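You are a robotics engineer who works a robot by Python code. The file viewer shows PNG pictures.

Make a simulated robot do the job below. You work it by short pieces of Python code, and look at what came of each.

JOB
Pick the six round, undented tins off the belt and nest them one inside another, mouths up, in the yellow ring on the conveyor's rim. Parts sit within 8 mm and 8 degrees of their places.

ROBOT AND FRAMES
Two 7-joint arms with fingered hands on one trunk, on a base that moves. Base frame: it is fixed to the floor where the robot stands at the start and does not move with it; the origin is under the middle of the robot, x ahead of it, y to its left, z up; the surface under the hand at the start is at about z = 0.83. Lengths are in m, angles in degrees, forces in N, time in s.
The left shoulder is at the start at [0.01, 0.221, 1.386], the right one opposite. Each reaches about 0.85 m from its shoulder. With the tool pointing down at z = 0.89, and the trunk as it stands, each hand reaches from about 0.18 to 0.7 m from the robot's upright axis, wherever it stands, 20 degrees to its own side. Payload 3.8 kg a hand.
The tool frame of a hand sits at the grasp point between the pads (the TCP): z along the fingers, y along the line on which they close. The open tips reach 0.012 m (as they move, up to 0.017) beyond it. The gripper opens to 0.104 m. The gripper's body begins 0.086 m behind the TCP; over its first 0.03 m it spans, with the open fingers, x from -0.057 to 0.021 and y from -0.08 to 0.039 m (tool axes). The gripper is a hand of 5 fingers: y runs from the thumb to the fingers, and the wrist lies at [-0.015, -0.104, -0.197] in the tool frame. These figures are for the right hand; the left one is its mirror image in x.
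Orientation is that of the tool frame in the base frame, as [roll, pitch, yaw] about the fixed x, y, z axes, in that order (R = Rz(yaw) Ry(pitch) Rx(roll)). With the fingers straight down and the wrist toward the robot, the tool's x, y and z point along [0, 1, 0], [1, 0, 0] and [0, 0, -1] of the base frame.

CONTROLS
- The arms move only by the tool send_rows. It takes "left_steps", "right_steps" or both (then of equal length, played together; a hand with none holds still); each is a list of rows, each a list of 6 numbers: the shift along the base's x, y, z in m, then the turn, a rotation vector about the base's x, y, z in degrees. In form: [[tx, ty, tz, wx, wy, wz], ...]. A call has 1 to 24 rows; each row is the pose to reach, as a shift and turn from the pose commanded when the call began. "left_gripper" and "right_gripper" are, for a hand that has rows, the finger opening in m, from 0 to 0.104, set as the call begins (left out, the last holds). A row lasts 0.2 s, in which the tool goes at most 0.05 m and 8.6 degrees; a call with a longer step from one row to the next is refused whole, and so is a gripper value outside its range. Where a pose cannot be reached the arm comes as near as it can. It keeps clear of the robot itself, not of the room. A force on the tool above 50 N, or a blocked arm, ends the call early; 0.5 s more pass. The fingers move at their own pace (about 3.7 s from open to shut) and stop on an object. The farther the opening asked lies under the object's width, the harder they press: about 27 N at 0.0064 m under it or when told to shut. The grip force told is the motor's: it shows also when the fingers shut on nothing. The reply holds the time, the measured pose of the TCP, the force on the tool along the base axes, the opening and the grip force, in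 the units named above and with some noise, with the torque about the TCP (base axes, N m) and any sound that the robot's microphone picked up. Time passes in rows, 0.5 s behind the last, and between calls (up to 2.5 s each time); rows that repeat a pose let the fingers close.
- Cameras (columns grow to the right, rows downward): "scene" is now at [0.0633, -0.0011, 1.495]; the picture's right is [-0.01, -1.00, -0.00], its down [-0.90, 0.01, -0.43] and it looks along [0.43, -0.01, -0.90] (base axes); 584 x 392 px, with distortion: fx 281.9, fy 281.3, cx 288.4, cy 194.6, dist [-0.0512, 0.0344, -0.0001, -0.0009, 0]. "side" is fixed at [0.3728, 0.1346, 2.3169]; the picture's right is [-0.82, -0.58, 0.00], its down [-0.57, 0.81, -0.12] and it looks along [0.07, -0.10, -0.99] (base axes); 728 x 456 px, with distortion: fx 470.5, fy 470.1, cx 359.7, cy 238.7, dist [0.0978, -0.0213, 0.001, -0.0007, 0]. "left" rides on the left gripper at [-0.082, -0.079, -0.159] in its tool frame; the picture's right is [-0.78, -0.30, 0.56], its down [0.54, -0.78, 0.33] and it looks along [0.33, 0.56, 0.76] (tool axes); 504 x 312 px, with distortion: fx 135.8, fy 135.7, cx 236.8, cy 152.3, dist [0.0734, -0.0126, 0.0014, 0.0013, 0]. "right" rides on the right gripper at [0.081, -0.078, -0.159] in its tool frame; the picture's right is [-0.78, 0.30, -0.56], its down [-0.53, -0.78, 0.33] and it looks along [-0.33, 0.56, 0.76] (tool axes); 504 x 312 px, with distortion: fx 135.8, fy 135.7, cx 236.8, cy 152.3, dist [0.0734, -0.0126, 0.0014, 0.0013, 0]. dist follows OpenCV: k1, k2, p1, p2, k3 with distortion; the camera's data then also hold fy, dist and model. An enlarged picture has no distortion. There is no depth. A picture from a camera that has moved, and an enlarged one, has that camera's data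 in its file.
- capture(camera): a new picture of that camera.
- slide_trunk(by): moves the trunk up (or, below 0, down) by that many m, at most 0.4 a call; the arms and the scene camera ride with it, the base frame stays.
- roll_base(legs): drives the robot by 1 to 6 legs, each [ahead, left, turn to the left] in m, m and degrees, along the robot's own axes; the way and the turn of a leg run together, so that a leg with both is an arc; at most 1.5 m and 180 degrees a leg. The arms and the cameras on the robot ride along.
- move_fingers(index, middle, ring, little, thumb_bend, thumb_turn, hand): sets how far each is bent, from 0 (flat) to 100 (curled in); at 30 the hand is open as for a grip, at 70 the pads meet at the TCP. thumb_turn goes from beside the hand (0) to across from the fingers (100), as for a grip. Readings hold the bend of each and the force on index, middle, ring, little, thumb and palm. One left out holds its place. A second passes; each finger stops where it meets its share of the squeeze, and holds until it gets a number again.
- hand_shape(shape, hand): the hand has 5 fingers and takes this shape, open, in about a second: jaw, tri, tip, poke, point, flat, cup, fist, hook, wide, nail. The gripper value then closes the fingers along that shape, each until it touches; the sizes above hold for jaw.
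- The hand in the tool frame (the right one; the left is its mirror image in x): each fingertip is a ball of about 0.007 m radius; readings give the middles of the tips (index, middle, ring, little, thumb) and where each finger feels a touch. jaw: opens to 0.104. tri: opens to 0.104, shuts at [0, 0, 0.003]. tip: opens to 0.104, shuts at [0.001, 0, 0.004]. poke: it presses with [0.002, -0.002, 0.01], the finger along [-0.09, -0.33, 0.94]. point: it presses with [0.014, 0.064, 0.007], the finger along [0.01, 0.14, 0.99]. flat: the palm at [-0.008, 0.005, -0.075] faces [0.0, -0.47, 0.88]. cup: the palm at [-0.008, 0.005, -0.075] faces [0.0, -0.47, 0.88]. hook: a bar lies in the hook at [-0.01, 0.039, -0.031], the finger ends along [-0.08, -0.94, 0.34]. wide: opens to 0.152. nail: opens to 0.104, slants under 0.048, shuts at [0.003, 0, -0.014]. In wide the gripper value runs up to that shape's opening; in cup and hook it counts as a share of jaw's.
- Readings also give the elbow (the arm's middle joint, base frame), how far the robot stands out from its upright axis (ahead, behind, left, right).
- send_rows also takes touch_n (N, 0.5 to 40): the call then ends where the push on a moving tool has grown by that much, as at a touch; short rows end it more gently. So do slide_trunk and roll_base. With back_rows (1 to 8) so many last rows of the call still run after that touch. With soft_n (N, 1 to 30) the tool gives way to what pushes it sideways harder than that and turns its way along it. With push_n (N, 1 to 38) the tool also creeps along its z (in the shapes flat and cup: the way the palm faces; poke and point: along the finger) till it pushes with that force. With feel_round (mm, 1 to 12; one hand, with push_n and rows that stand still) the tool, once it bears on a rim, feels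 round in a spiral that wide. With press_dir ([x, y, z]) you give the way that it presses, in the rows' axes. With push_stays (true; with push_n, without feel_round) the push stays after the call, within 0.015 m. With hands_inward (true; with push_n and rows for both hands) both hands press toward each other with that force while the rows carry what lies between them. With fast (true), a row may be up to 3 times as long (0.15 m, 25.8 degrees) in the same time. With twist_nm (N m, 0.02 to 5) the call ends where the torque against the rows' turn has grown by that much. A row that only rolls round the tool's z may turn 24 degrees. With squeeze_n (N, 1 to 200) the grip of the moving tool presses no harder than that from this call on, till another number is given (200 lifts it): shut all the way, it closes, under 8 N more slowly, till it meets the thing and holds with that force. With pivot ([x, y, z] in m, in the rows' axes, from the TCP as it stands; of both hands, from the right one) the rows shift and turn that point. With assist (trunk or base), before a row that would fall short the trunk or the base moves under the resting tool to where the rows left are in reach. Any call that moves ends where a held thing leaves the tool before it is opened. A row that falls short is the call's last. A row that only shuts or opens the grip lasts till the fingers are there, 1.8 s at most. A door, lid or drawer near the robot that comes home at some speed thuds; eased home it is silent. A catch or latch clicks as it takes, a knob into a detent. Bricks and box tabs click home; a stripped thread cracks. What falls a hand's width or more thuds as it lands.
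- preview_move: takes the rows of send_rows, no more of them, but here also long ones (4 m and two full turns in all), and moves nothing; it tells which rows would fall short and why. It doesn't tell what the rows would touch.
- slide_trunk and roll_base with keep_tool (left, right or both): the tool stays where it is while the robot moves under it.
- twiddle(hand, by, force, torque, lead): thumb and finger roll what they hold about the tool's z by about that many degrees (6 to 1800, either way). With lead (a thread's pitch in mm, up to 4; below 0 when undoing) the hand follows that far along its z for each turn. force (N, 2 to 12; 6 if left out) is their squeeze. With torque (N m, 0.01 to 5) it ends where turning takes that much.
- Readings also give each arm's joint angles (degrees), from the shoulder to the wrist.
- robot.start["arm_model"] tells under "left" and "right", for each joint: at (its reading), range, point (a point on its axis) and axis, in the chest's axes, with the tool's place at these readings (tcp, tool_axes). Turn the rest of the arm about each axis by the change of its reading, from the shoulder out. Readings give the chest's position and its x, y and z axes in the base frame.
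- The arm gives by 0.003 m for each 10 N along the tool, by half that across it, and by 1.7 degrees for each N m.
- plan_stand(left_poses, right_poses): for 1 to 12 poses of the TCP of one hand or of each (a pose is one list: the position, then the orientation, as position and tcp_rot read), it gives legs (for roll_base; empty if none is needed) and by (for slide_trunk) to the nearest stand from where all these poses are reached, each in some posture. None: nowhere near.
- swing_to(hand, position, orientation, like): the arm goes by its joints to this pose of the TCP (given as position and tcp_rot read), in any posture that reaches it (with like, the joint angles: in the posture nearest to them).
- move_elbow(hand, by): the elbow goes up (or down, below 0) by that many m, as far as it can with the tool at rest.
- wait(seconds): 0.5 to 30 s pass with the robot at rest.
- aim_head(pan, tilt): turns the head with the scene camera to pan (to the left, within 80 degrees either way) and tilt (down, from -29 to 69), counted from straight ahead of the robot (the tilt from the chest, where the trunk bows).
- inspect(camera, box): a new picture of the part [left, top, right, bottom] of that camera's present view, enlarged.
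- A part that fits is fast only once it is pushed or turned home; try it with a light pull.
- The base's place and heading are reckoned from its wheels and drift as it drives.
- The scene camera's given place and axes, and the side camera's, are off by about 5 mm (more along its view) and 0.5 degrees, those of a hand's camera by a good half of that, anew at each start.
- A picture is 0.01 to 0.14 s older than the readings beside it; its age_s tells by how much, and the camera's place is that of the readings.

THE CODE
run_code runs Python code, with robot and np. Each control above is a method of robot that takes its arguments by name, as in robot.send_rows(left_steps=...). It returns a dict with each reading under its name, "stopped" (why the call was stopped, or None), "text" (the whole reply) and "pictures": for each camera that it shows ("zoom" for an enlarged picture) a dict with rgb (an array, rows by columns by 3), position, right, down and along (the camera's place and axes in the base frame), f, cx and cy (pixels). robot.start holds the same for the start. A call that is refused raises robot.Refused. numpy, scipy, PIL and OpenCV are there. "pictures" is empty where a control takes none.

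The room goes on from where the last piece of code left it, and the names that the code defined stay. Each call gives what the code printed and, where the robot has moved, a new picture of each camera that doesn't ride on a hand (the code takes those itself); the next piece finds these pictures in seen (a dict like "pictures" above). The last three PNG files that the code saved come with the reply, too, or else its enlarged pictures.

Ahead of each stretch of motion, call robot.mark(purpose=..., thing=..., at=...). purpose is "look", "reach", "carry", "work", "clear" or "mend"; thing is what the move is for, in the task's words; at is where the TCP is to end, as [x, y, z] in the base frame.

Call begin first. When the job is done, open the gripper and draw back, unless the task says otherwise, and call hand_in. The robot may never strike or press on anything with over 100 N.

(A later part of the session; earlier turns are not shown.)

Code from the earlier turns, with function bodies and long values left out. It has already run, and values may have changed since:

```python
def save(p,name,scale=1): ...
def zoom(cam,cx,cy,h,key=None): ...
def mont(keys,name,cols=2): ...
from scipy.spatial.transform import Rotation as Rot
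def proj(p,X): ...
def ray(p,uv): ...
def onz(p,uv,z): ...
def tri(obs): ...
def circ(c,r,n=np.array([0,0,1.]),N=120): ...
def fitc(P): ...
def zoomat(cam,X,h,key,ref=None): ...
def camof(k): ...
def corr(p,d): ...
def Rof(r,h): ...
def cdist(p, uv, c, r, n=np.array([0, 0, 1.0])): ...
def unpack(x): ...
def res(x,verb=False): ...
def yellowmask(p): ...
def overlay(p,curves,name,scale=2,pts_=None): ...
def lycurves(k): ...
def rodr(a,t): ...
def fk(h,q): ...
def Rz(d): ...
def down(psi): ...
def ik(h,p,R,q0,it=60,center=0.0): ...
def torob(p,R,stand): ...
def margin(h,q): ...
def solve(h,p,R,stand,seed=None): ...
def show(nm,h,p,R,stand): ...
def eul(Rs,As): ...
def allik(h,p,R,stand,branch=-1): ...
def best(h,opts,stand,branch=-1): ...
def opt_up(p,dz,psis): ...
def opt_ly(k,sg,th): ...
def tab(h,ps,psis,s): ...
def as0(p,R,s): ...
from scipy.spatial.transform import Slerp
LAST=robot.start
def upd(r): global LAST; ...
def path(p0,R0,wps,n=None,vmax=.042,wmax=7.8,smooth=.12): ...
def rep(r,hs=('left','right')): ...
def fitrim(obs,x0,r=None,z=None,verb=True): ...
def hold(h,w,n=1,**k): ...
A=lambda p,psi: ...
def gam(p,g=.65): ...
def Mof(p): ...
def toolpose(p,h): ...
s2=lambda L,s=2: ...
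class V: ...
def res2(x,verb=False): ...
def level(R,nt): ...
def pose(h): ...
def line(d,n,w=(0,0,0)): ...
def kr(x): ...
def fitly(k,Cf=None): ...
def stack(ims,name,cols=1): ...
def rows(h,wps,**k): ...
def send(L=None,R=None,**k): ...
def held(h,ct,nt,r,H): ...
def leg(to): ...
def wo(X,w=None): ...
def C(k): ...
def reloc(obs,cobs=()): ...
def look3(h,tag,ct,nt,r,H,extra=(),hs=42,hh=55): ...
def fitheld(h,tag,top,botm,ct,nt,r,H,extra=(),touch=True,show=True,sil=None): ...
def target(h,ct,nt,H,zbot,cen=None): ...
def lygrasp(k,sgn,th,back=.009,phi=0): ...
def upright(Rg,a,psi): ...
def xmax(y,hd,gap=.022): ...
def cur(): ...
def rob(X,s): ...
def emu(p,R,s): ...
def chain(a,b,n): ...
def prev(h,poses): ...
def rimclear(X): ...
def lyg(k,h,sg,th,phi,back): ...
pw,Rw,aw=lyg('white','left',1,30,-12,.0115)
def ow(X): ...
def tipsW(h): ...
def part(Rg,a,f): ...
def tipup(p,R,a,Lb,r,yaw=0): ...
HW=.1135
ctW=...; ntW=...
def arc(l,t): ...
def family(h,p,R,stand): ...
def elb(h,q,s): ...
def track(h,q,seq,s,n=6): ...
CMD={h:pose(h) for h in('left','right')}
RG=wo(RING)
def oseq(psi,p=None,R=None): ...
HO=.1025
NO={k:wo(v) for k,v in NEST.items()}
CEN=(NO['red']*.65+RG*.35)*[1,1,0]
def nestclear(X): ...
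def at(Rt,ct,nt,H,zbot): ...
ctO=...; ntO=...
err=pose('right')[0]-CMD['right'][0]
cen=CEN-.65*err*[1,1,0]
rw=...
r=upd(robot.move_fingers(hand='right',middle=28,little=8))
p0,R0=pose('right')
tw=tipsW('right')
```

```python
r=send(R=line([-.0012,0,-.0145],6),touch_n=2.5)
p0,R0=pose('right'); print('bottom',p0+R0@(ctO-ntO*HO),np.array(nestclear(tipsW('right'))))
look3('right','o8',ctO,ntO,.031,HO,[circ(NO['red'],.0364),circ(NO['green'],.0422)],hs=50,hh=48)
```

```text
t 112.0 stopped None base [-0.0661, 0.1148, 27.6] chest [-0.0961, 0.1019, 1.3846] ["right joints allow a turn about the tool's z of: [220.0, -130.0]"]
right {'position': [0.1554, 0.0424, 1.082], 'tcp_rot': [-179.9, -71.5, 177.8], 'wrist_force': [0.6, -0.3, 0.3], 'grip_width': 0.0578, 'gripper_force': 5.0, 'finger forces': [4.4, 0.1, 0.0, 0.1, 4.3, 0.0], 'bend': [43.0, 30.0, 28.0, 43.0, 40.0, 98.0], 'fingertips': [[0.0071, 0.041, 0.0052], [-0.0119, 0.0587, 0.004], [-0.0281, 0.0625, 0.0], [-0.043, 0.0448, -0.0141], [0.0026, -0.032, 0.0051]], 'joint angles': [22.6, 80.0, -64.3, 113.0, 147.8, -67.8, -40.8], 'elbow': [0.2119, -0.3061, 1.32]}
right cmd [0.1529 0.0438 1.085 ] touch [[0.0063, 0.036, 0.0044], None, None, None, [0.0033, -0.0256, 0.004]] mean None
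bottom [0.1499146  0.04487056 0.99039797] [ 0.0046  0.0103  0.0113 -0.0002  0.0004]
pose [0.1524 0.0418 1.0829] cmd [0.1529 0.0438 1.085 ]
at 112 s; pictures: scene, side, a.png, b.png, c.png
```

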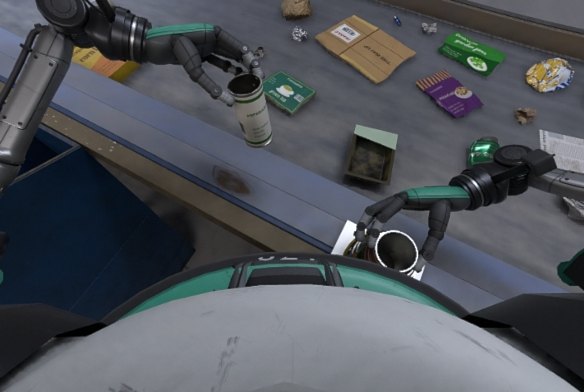

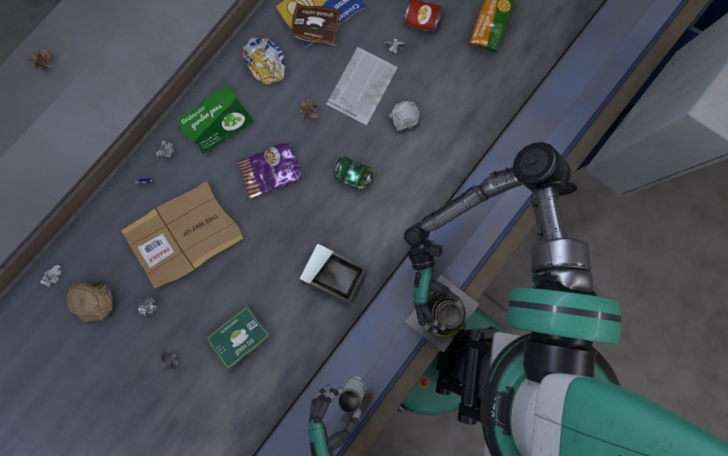

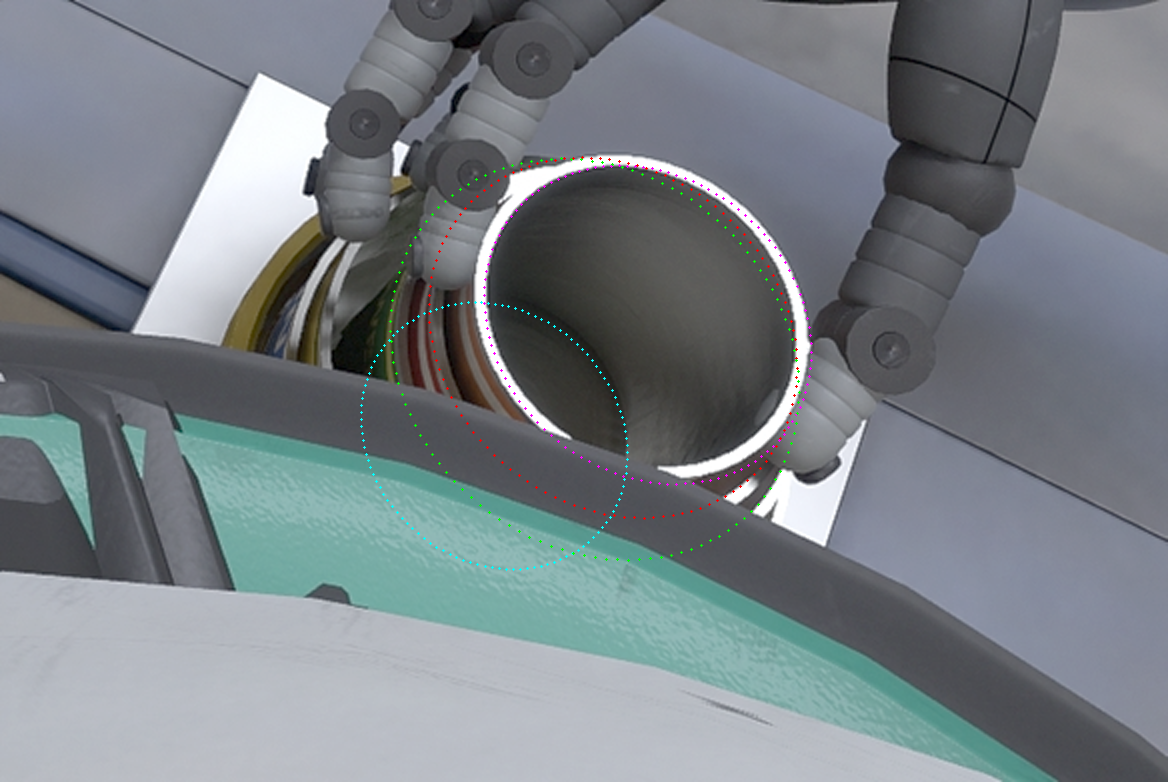

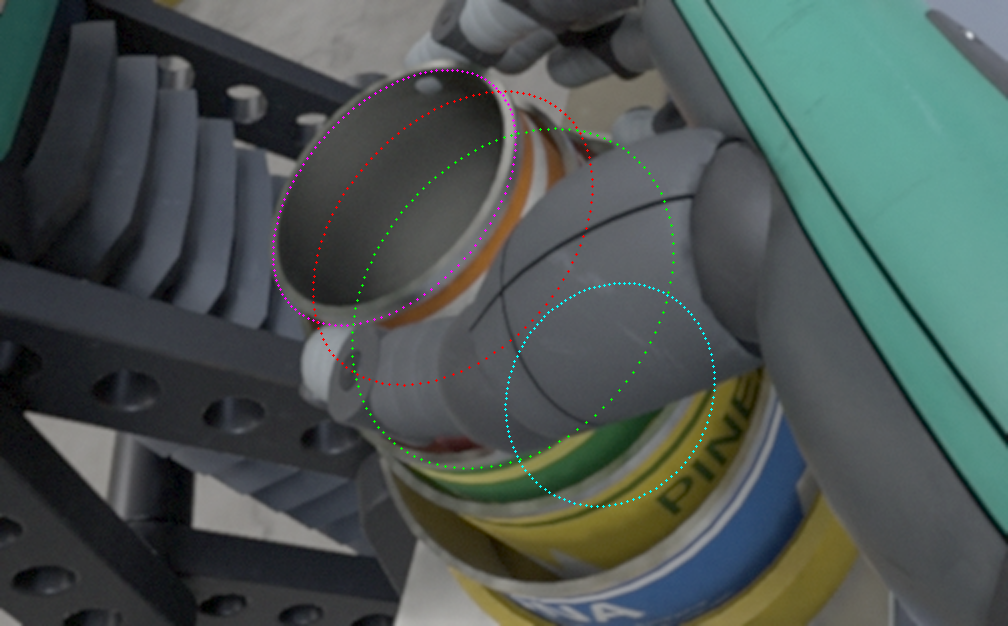

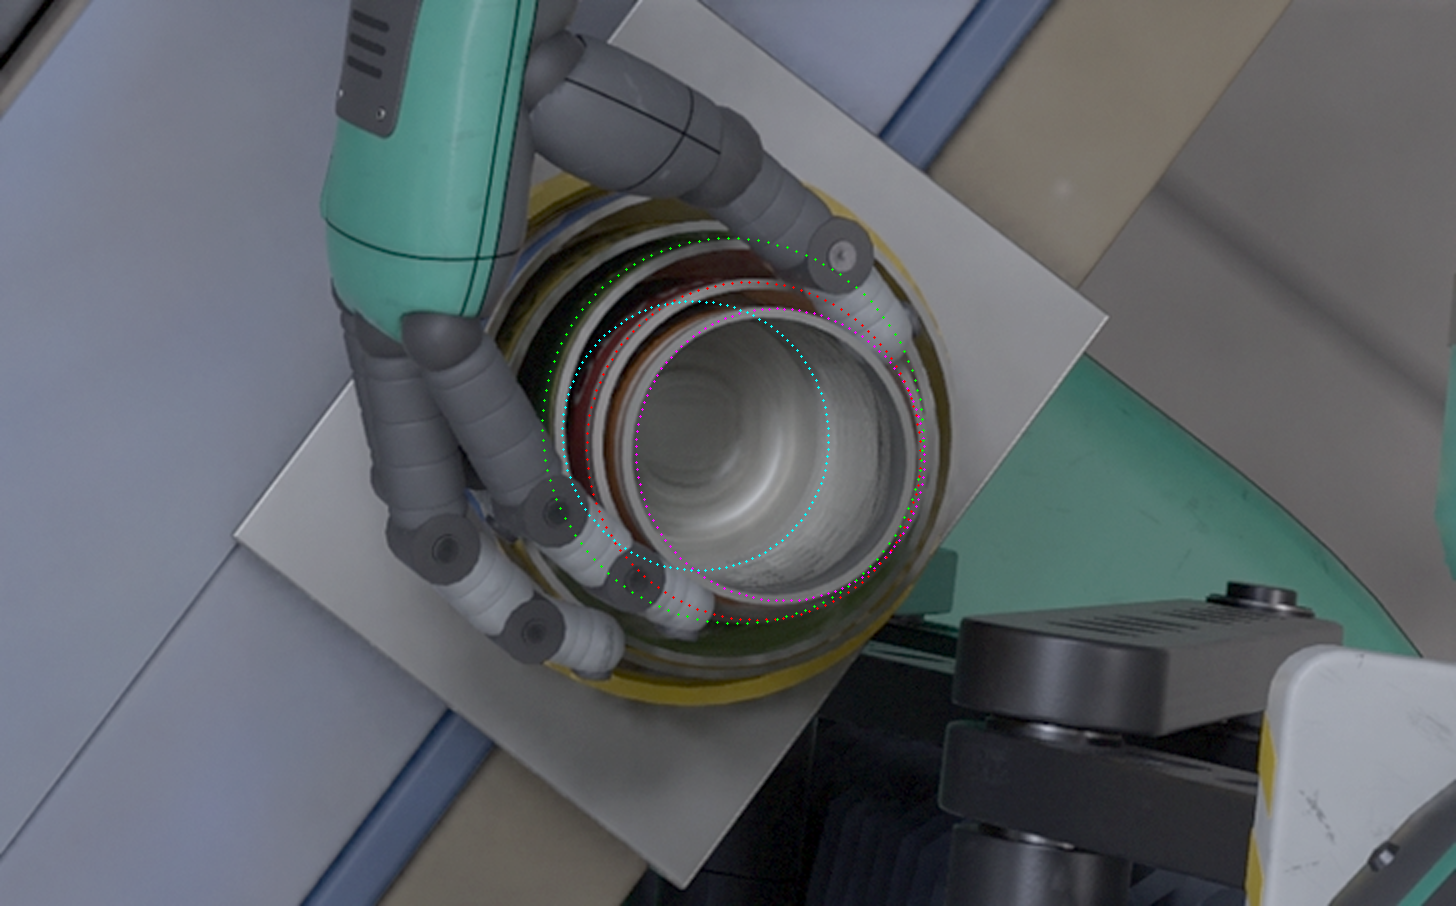

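```python
p0,R0=CMD['right']
robot.mark(purpose='clear',thing='orange tin',at=[.33,-.2,1.17])
r=upd(robot.move_fingers(hand='right',index=29,thumb_bend=29)); rep(r,['right']); print(r.get('right_touch'),np.array(nestclear(tipsW('right'))))
```

```text
t 113.3 stopped None base [-0.0661, 0.1148, 27.6] chest [-0.0962, 0.1019, 1.3846] []
right {'position': [0.1555, 0.0423, 1.0822], 'tcp_rot': [-179.9, -71.4, 177.8], 'wrist_force': [0.2, 0.8, -0.7], 'grip_width': 0.0836, 'gripper_force': 0.1, 'finger forces': [0.0, 0.0, 0.1, 0.0, 0.0, 0.1], 'bend': [37.0, 30.0, 28.0, 29.0, 33.0, 100.0], 'fingertips': [[0.0076, 0.049, 0.0046], [-0.0119, 0.0587, 0.004], [-0.0281, 0.0625, 0.0], [-0.0462, 0.0583, -0.0201], [-0.0027, -0.0486, 0.0043]], 'joint angles': [22.6, 80.1, -64.2, 113.1, 147.8, -67.8, -40.8], 'elbow': [0.2119, -0.3061, 1.32]}
None [0.0081 0.0101 0.0111 0.0113 0.0099]
at 113 s; pictures: scene, side
```

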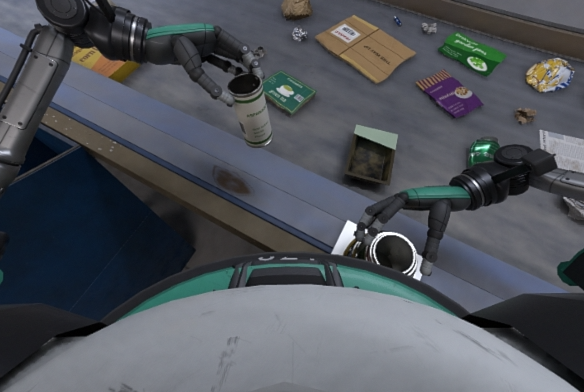

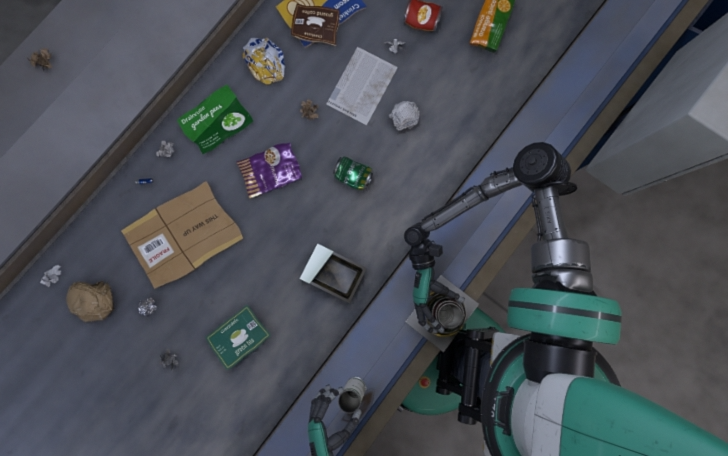

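```python
cv=[circ(CEN+[0,0,1.084],.031),circ(NO['red'],.0364)]
zoomat('scene',CEN+[0,0,1.06],48,'s_n2'); zoomat('side',CEN+[0,0,1.05],38,'d_n2'); zoomat('right',CEN+[0,0,1.06],48,'r_n2')
for k,n in(('s_n2','a'),('r_n2','b'),('d_n2','c')): overlay(gam(C(k)),cv,n+'.png',2)
print(LAST['left_fingertips'],LAST['left_finger forces'],LAST['left_touch'])
```

```text
[[-0.0072, 0.0358, 0.0055], [0.0111, 0.0336, 0.0061], [0.0281, 0.0563, -0.0009], [0.0415, 0.0483, -0.015], [-0.0019, -0.0256, 0.004]] [3.3, 1.9, 0.0, 0.1, 5.2, 0.0] [[-0.0078, 0.0301, 0.0057], [0.0098, 0.0296, 0.008], None, None, [-0.0019, -0.0197, 0.0039]]
at 113 s; pictures: a.png, b.png, c.png
```

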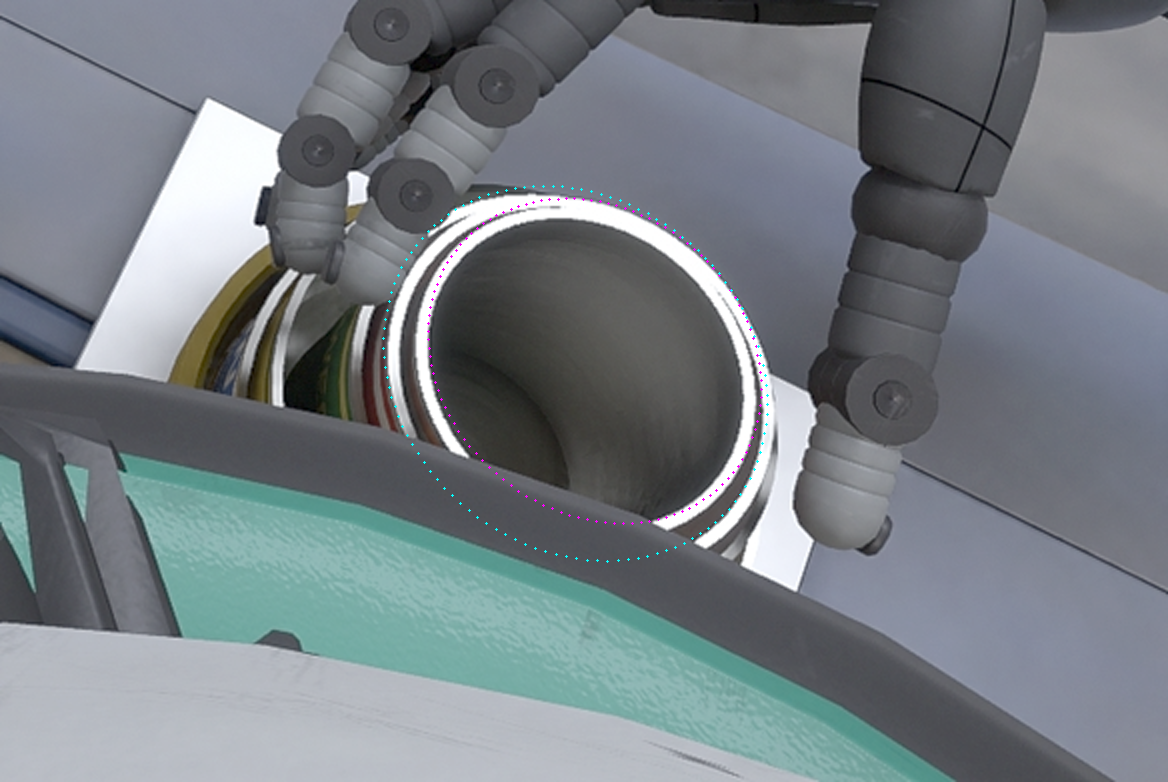

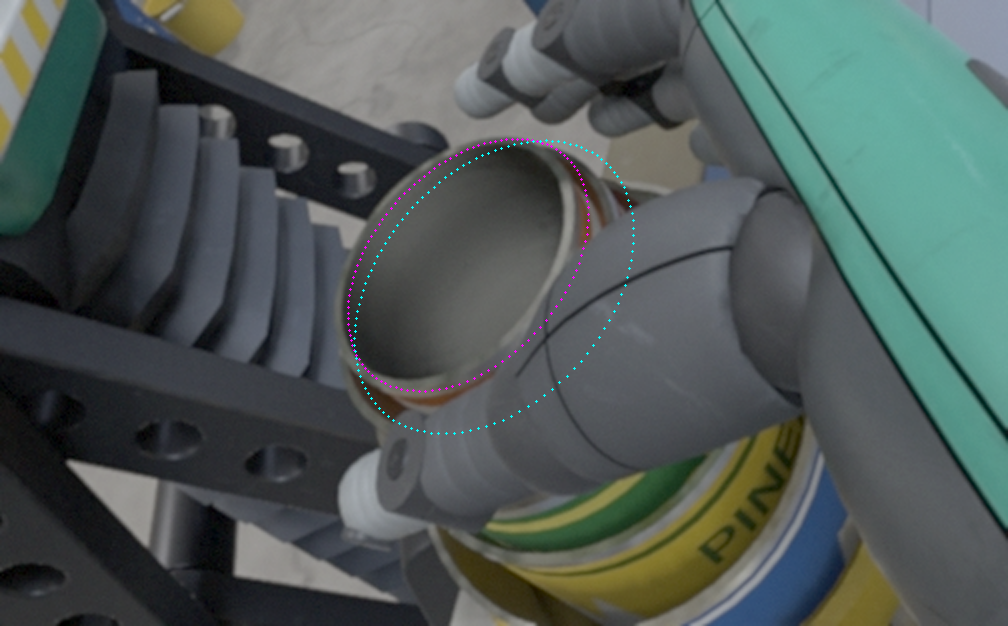

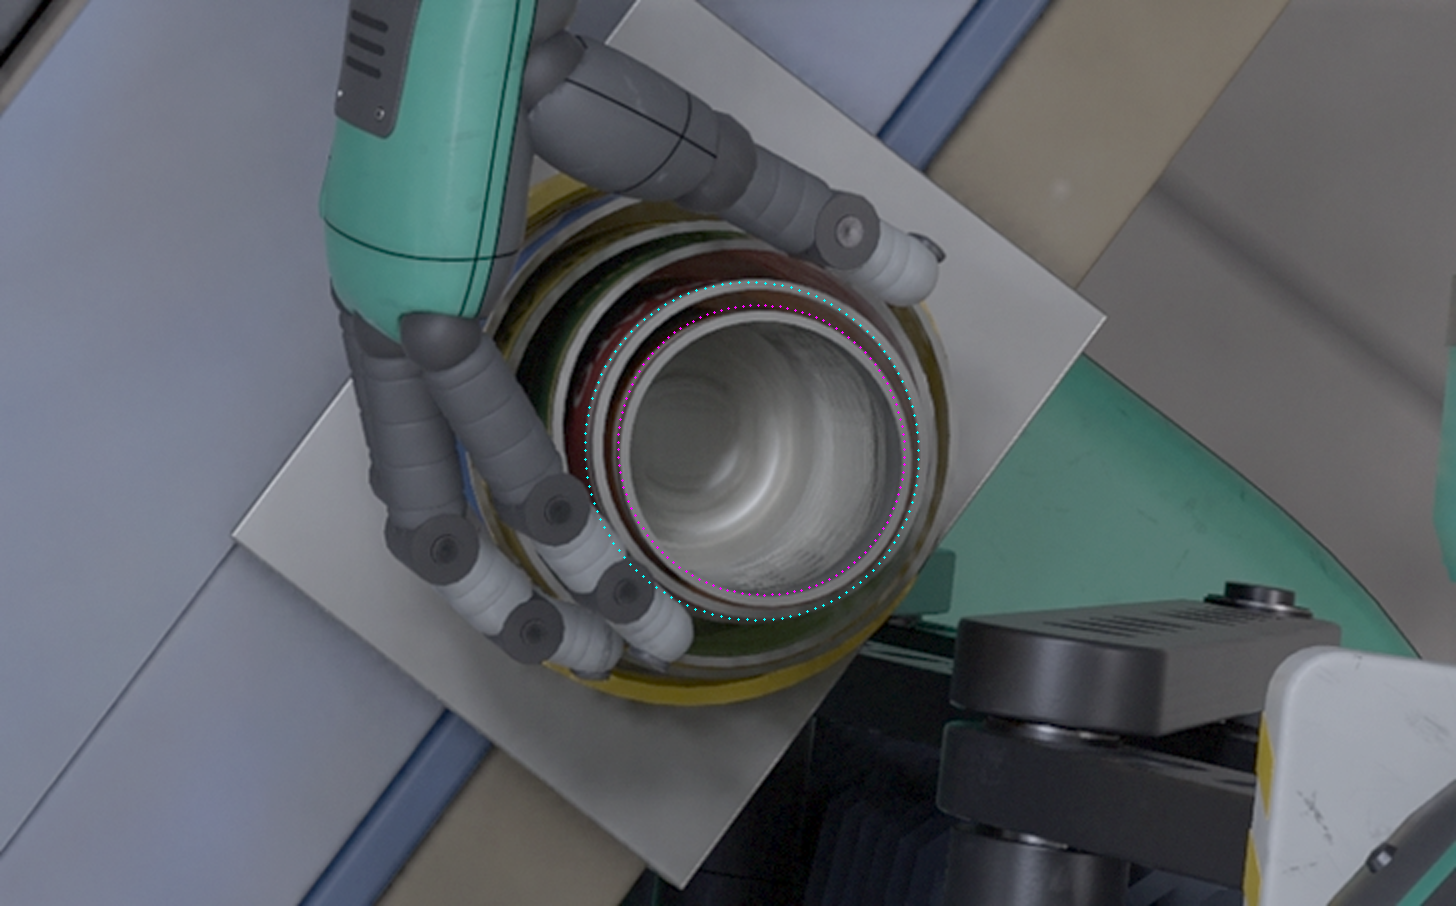

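```python
NO['orange'],_=fitrim([(C('s_n2'),s2([(415,345),(460,240),(757,395),(720,497),(440,440)])),(C('r_n2'),s2([(510,135),(580,215),(410,392),(336,315),(400,190)])),(C('d_n2'),s2([(619,455),(765,310),(910,455),(765,601)]))],[.151,.046,1.084,.031],r=.0312)
NO['red'],_=fitrim([(C('d_n2'),s2([(591,450),(758,281),(925,450),(758,619)]))],[.151,.046,1.075,.036],z=1.075); NO['green']=NO['green']+[-.002,0,0]
CEN=(NO['orange']*.75+RG*.25)*[1,1,0]
Ru=level(upright(Rw,aw,-62),ntW); ph=at(Ru,ctW,ntW,HW,1.084+.013)
for zb_ in(1.005,1.0,.995,.99,.985): print(zb_,np.array(nestclear(at(Ru,ctW,ntW,HW,zb_)+np.array(LAST['left_fingertips'])@Ru.T)))
p1,R1=CMD['right']; p0,R0=CMD['left']
wr=[(p1+[.012,0,.05],R1),(p1+[.09,-.03,.085],R1),([.36,-.18,1.15],Rz(-15)@R1)]
wl=[(ph+[.04,.13,.022],Slerp([0,1],Rot.from_matrix([R0,Ru]))(.7).as_matrix()),(ph+[.006,.02,.008],Ru),(ph,Ru)]
print(prev('right',wr)); track('left',np.array(LAST['left_joint angles']),[CMD['left']]+wl+[(ph-[0,0,.11],Ru)],cur())
R_=rows('right',wr,vmax=.028,smooth=.08); L=rows('left',wl,vmax=.026,wmax=5); n=len(L)+5
L=np.r_[np.zeros((5,6)),L]; R_=np.r_[R_,np.tile(R_[-1],(n-len(R_),1))]
print(n,np.round(np.linalg.norm(L[:,:3]+p0-R_[:,:3]-p1,axis=1),2))
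robot.mark(purpose='carry',thing='white tin',at=at(Ru,ctW,ntW,HW,.987).tolist())
r=send(L=L,R=R_)
```

```text
[0.1499 0.0462 1.084 ] 0.0312 res [ 2.7  1.4  0.4  2.3  4.7  1.1 -0.3  1.7  2.6 -0.   2.   0.8 -0.7 -1.2]
[0.1509 0.0453 1.075 ] 0.0364 res [ 0. -0.  0. -0.]
1.005 [0.0221 0.0074 0.0177 0.0208 0.018 ]
1.0 [0.0171 0.0024 0.0149 0.0186 0.013 ]
0.995 [ 0.0121 -0.0026  0.013   0.0173  0.008 ]
0.99 [ 0.0071 -0.0076  0.012   0.0169  0.003 ]
0.985 [ 0.0021 -0.0085  0.012   0.0151 -0.002 ]
every row is in reach
   [0.19 0.18 1.23] [ 38.  22. -41. 109. 102. -86.  12.] 0.0 elbow [-0.03  0.48  1.18]
   [0.16 0.07 1.21] [ 42.   7. -55. 106.  96. -86.  11.] 0.0 elbow [0.02 0.42 1.18]
   [0.15 0.05 1.2 ] [ 41.   6. -57. 106.  94. -84.  12.] 0.0 elbow [0.02 0.42 1.17]
   [0.15 0.05 1.09] [ 33.   9. -62.  98.  90. -80.  -4.] 0.0 elbow [-0.02  0.41  1.15]
20 [0.34 0.34 0.33 0.33 0.34 0.34 0.34 0.34 0.34 0.35 0.35 0.36 0.37 0.37
 0.37 0.36 0.34 0.33 0.32 0.32]
t 117.8 stopped None base [-0.0661, 0.1148, 27.6] chest [-0.0961, 0.102, 1.3847] ["left joints allow a turn about the tool's z of: [100.0, -150.0]", "right joints allow a turn about the tool's z of: [110.0, 0.0]"]
left {'position': [0.1562, 0.053, 1.2044], 'tcp_rot': [178.7, 51.4, 26.9], 'wrist_force': [-0.1, 0.1, -1.0], 'grip_width': 0.0474, 'gripper_force': 5.4, 'finger forces': [3.4, 1.9, 0.1, 0.0, 4.8, 0.1], 'bend': [47.0, 48.0, 33.0, 40.0, 60.0, 99.0], 'fingertips': [[-0.0072, 0.0358, 0.0055], [0.0111, 0.0336, 0.0061], [0.0281, 0.0563, -0.0009], [0.0415, 0.0483, -0.015], [-0.0019, -0.0256, 0.004]], 'joint angles': [44.2, 6.6, -59.2, 103.9, 97.0, -81.8, 10.6], 'elbow': [0.0233, 0.4251, 1.1836]}
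right {'position': [0.3624, -0.1815, 1.1499], 'tcp_rot': [180.0, -71.6, 163.1], 'wrist_force': [0.1, 0.2, -0.5], 'grip_width': 0.1075, 'gripper_force': 0.0, 'finger forces': [0.0, 0.0, 0.0, 0.0, 0.0, 0.0], 'bend': [28.0, 28.0, 28.0, 14.0, 26.0, 98.0], 'fingertips': [[0.0063, 0.0618, 0.0024], [-0.0112, 0.0615, 0.0033], [-0.0281, 0.0625, 0.0], [-0.0488, 0.0666, -0.0261], [-0.0005, -0.0613, 0.0003]], 'joint angles': [28.3, 81.4, -53.7, 57.5, 157.0, -113.4, -47.6], 'elbow': [0.2174, -0.3077, 1.3341]}
left cmd [0.1531 0.0534 1.2039] touch [[-0.0084, 0.031, 0.0054], [0.0103, 0.0291, 0.0081], None, None, [-0.0027, -0.0204, 0.0046]] mean None
right cmd [ 0.36 -0.18  1.15] touch None mean None
at 118 s; pictures: scene, side
```

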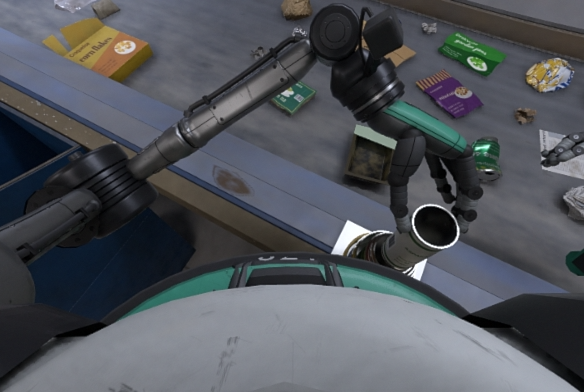

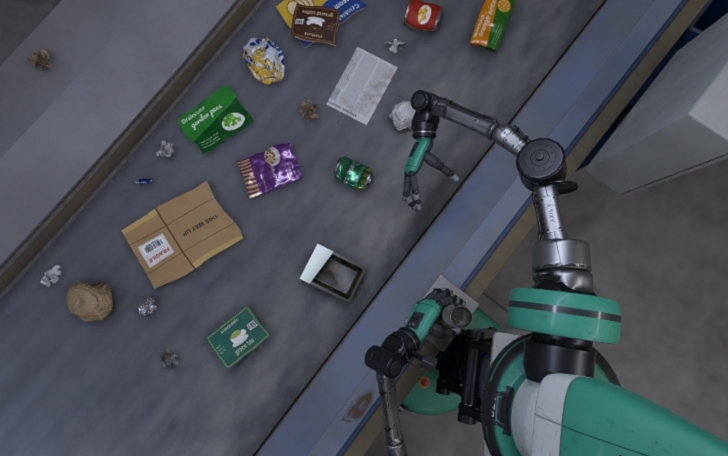

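```python
def look4(tag,hs=58):
    p0,R0=pose('left'); cv=held('left',ctW,ntW,.0259,HW)[:2]+[circ(NO['orange'],.0312)]; m=p0+R0@(ctW-ntW*HW*.5); print('pose',np.round(p0,4),'cmd',np.round(CMD['left'][0],4),'bottom',np.round(p0+R0@(ctW-ntW*HW),4),np.array(nestclear(tipsW('left'))))
    zoomat('scene',m,hs,'s_'+tag); zoomat('left',m,46,'l_'+tag); zoomat('side',m,38,'d_'+tag); zoomat('right',m-[0,0,.015],34,'r_'+tag)
    overlay(gam(C('s_'+tag)),cv,'a.png',2); stack([overlay(gam(C(k+tag)),cv,None,2) for k in('l_','r_')],'b.png'); overlay(gam(C('d_'+tag)),cv,'c.png',2)
look4('w5')
```

```text
pose [0.1535 0.0533 1.2039] cmd [0.1531 0.0534 1.2039] bottom [0.1506 0.0452 1.097 ] [0.1141 0.0994 0.0946 0.0942 0.11  ]
at 118 s; pictures: a.png, b.png, c.png
```

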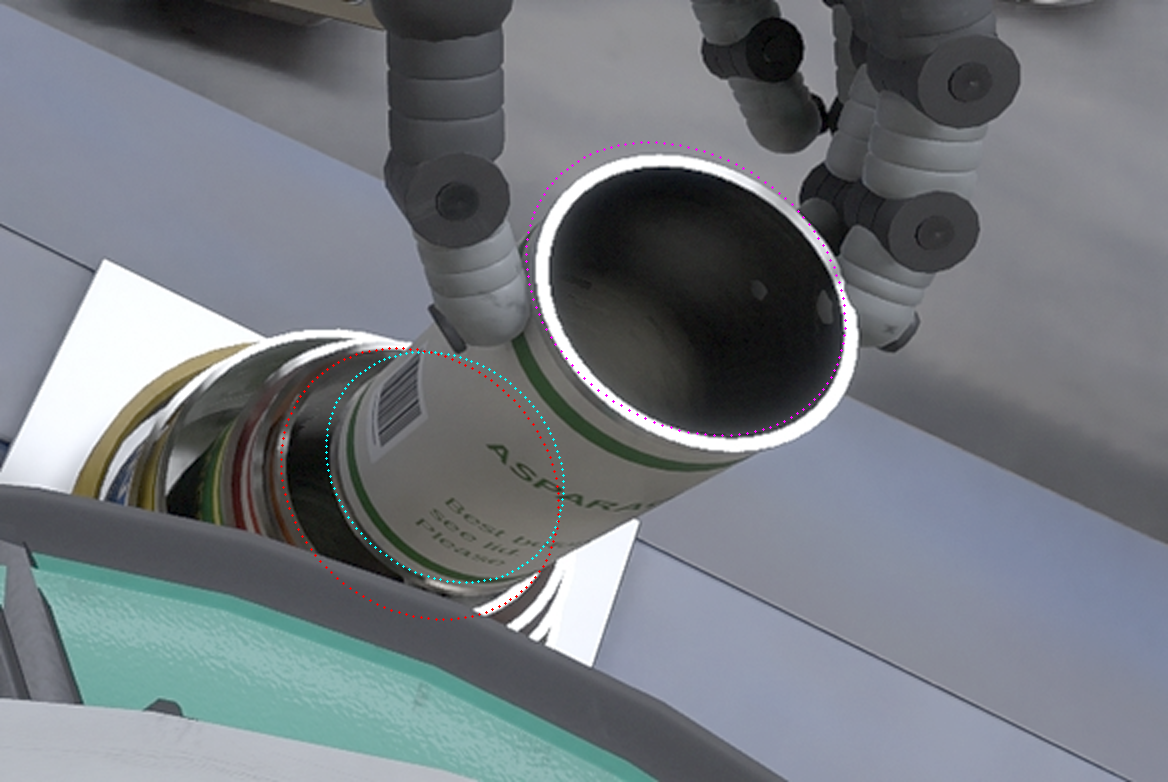

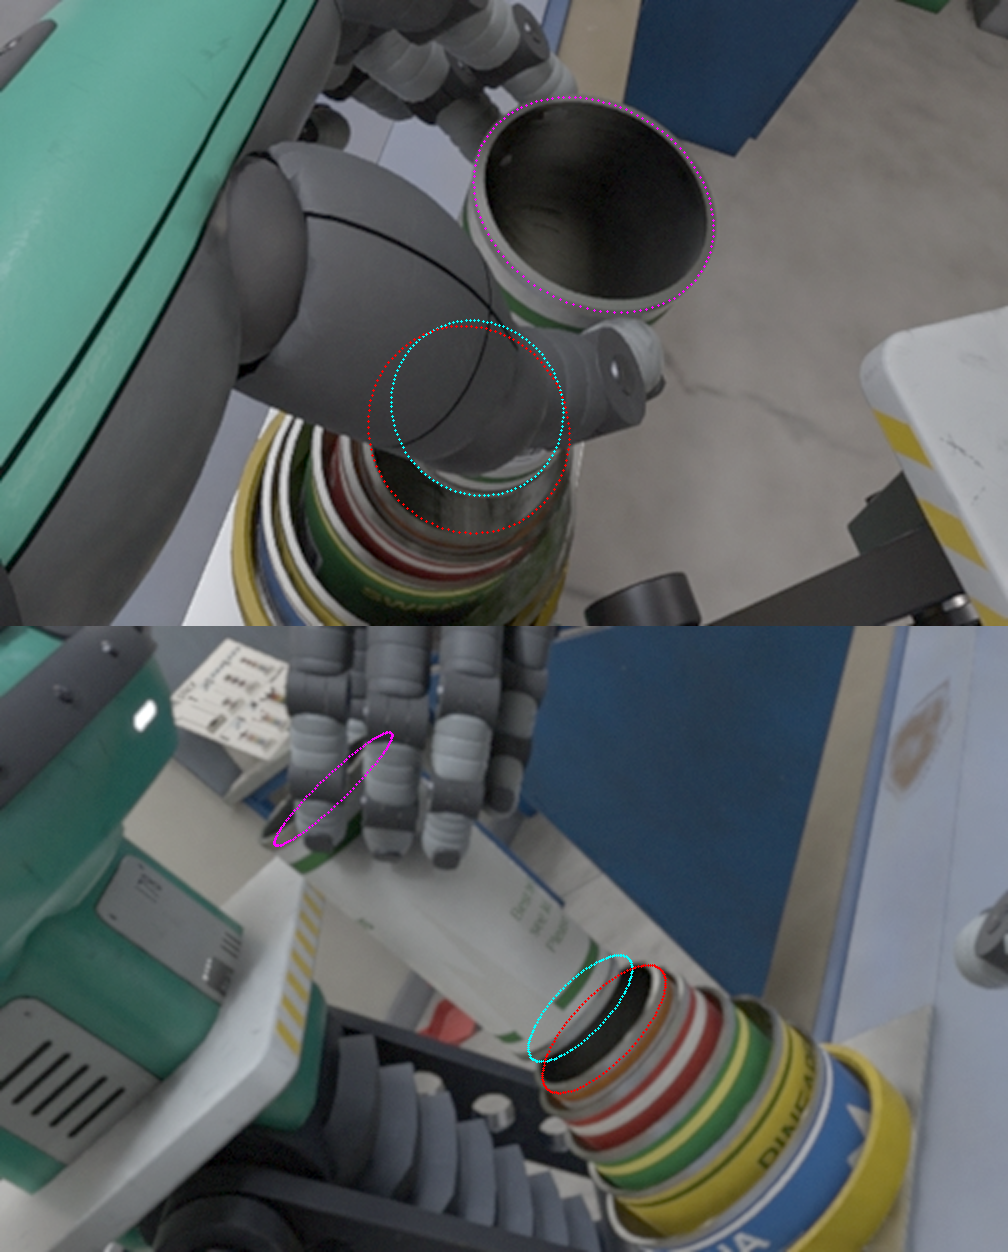

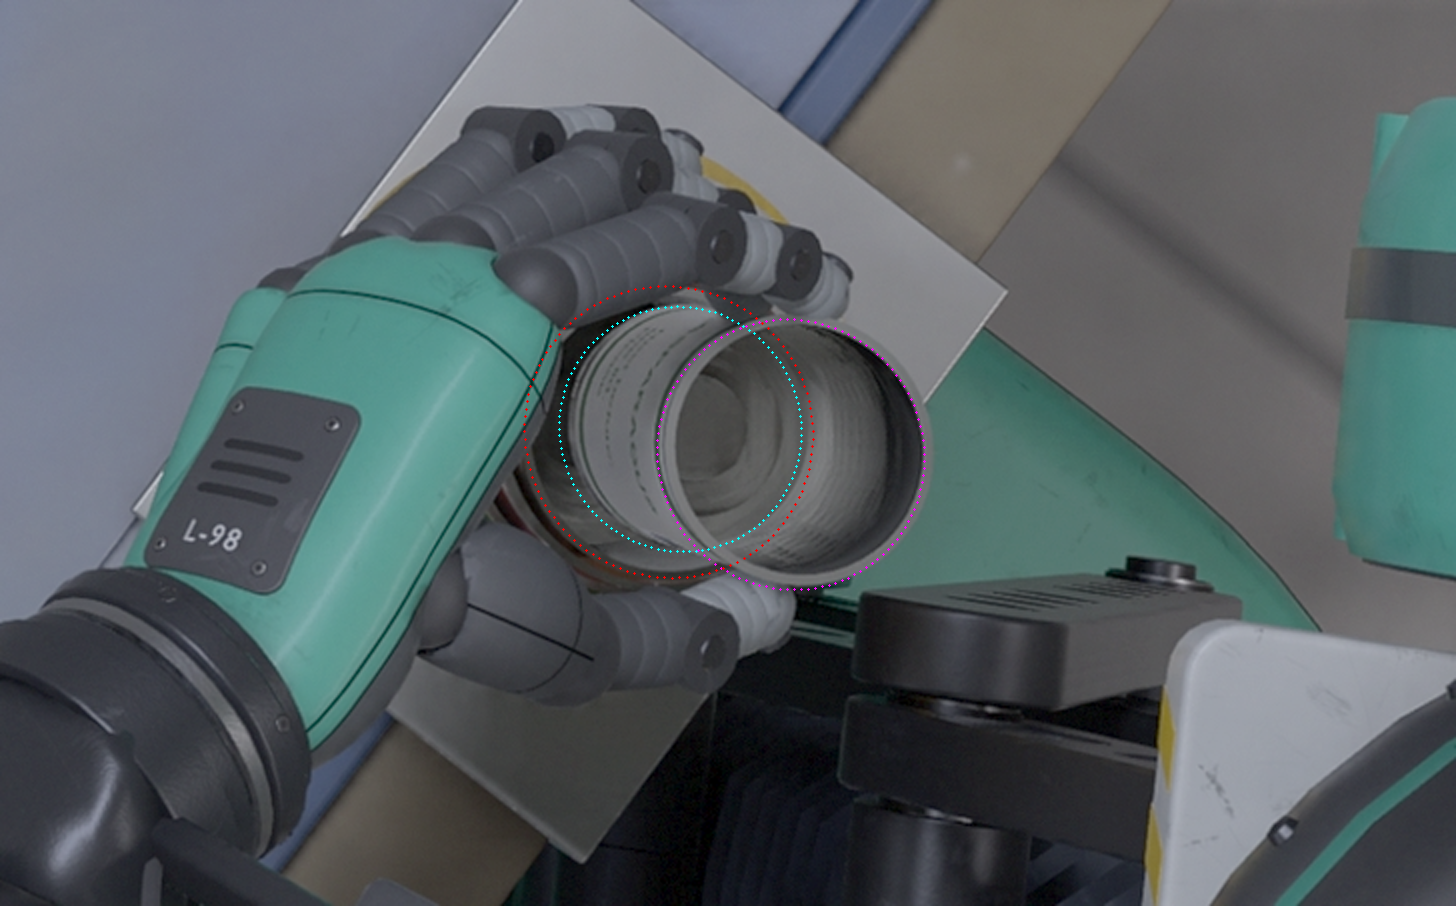

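```python
ct0,nt0=ctW.copy(),ntW.copy()
ct1,nt1=fitheld('left','w5',{'s':[(534,270),(575,182),(660,153),(790,203),(859,340),(820,418),(730,452),(600,403)],'d':[(663,452),(797,317),(932,452),(797,585)]},
 {'s':[(332,460),(370,548),(470,597),(530,580),(360,395)],'d':[(567,430),(600,342),(685,304)]},ctW,ntW,.026,HW,touch=False,sil={'s':[(420,325),(385,365),(735,463),(600,535)]},show=False)
ctW=.75*ct1+.25*ct0; ntW=.75*nt1+.25*nt0; ntW/=np.linalg.norm(ntW); ctW+=ntW*((ct0-ctW)@ntW)
p0,R0=pose('left'); print(p0+R0@(ctW-ntW*HW),CEN)
rw=rows('left',[target('left',ctW,ntW,HW,1.091),target('left',ctW,ntW,HW,1.0015)],vmax=.005,wmax=1.2,smooth=.025); print(len(rw),np.round(rw[:3],4),np.round(rw[-1],4))
r=send(L=rw,touch_n=3)
```

```text
top [0.1495 0.0435 1.2102] bottom [0.1489 0.0431 1.0967] tilt [0.29 0.2 ] res [-0.  -0.6  0.6  1.3  2.1  0.1  1.3  1.9  2.7 -1.2 -2.2 -0.2 -0.2 -0.1
  1.5  1.2 -2.3  1.7  0.2 -0.7  4.1  1.8  0.5  0. ]
tool [-0.0099  0.0068  0.0025] [-0.778  0.014 -0.628]
[0.14933954 0.04365014 1.09702532] [0.15047291 0.04570298 0.        ]
22 [[ 0.0002  0.0003 -0.0011  0.0042 -0.0137  0.0134]
 [ 0.0007  0.001  -0.004   0.0155 -0.0502  0.0492]
 [ 0.0011  0.0015 -0.0087  0.0235 -0.0762  0.0746]] [ 0.0011  0.0015 -0.0955  0.0235 -0.0762  0.0746]
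t 122.4 stopped None base [-0.0661, 0.1148, 27.6] chest [-0.0962, 0.1017, 1.3847] ["left joints allow a turn about the tool's z of: [90.0, -150.0]"]
left {'position': [0.1548, 0.0554, 1.1087], 'tcp_rot': [178.7, 51.0, 26.9], 'wrist_force': [0.2, -0.6, -0.5], 'grip_width': 0.0474, 'gripper_force': 5.5, 'finger forces': [3.4, 1.9, 0.0, 0.1, 5.0, 0.0], 'bend': [47.0, 48.0, 33.0, 40.0, 60.0, 99.0], 'fingertips': [[-0.0072, 0.0358, 0.0055], [0.0111, 0.0336, 0.0061], [0.0281, 0.0563, -0.0009], [0.0415, 0.0483, -0.015], [-0.0019, -0.0256, 0.004]], 'joint angles': [37.0, 9.1, -63.7, 97.4, 92.8, -78.3, -2.2], 'elbow': [-0.0077, 0.4199, 1.1607]}
left cmd [0.1542 0.055  1.1084] touch [[-0.008, 0.0311, 0.0053], [0.0096, 0.0289, 0.0082], None, None, [-0.0017, -0.0199, 0.0041]] mean None
at 122 s; pictures: scene, side
```

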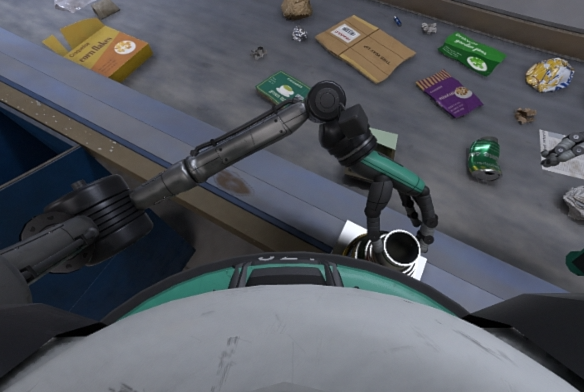

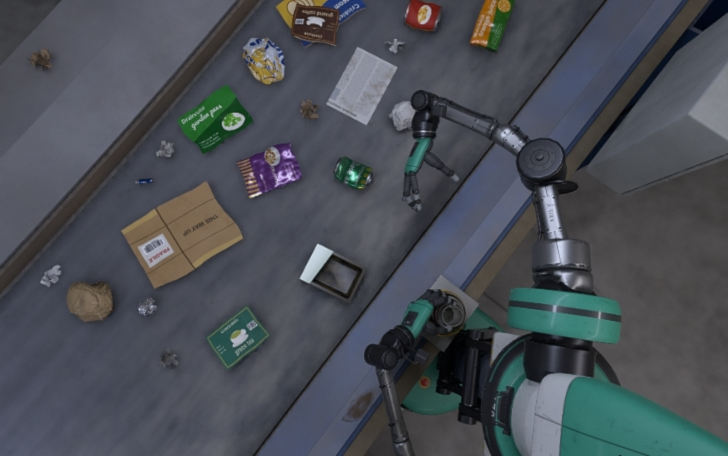

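```python
look4('w6',50)
```

```text
pose [0.1532 0.055  1.1083] cmd [0.1542 0.055  1.1084] bottom [0.1499 0.0457 1.0014] [0.0185 0.0039 0.0152 0.0191 0.0144]
at 122 s; pictures: a.png, b.png, c.png
```

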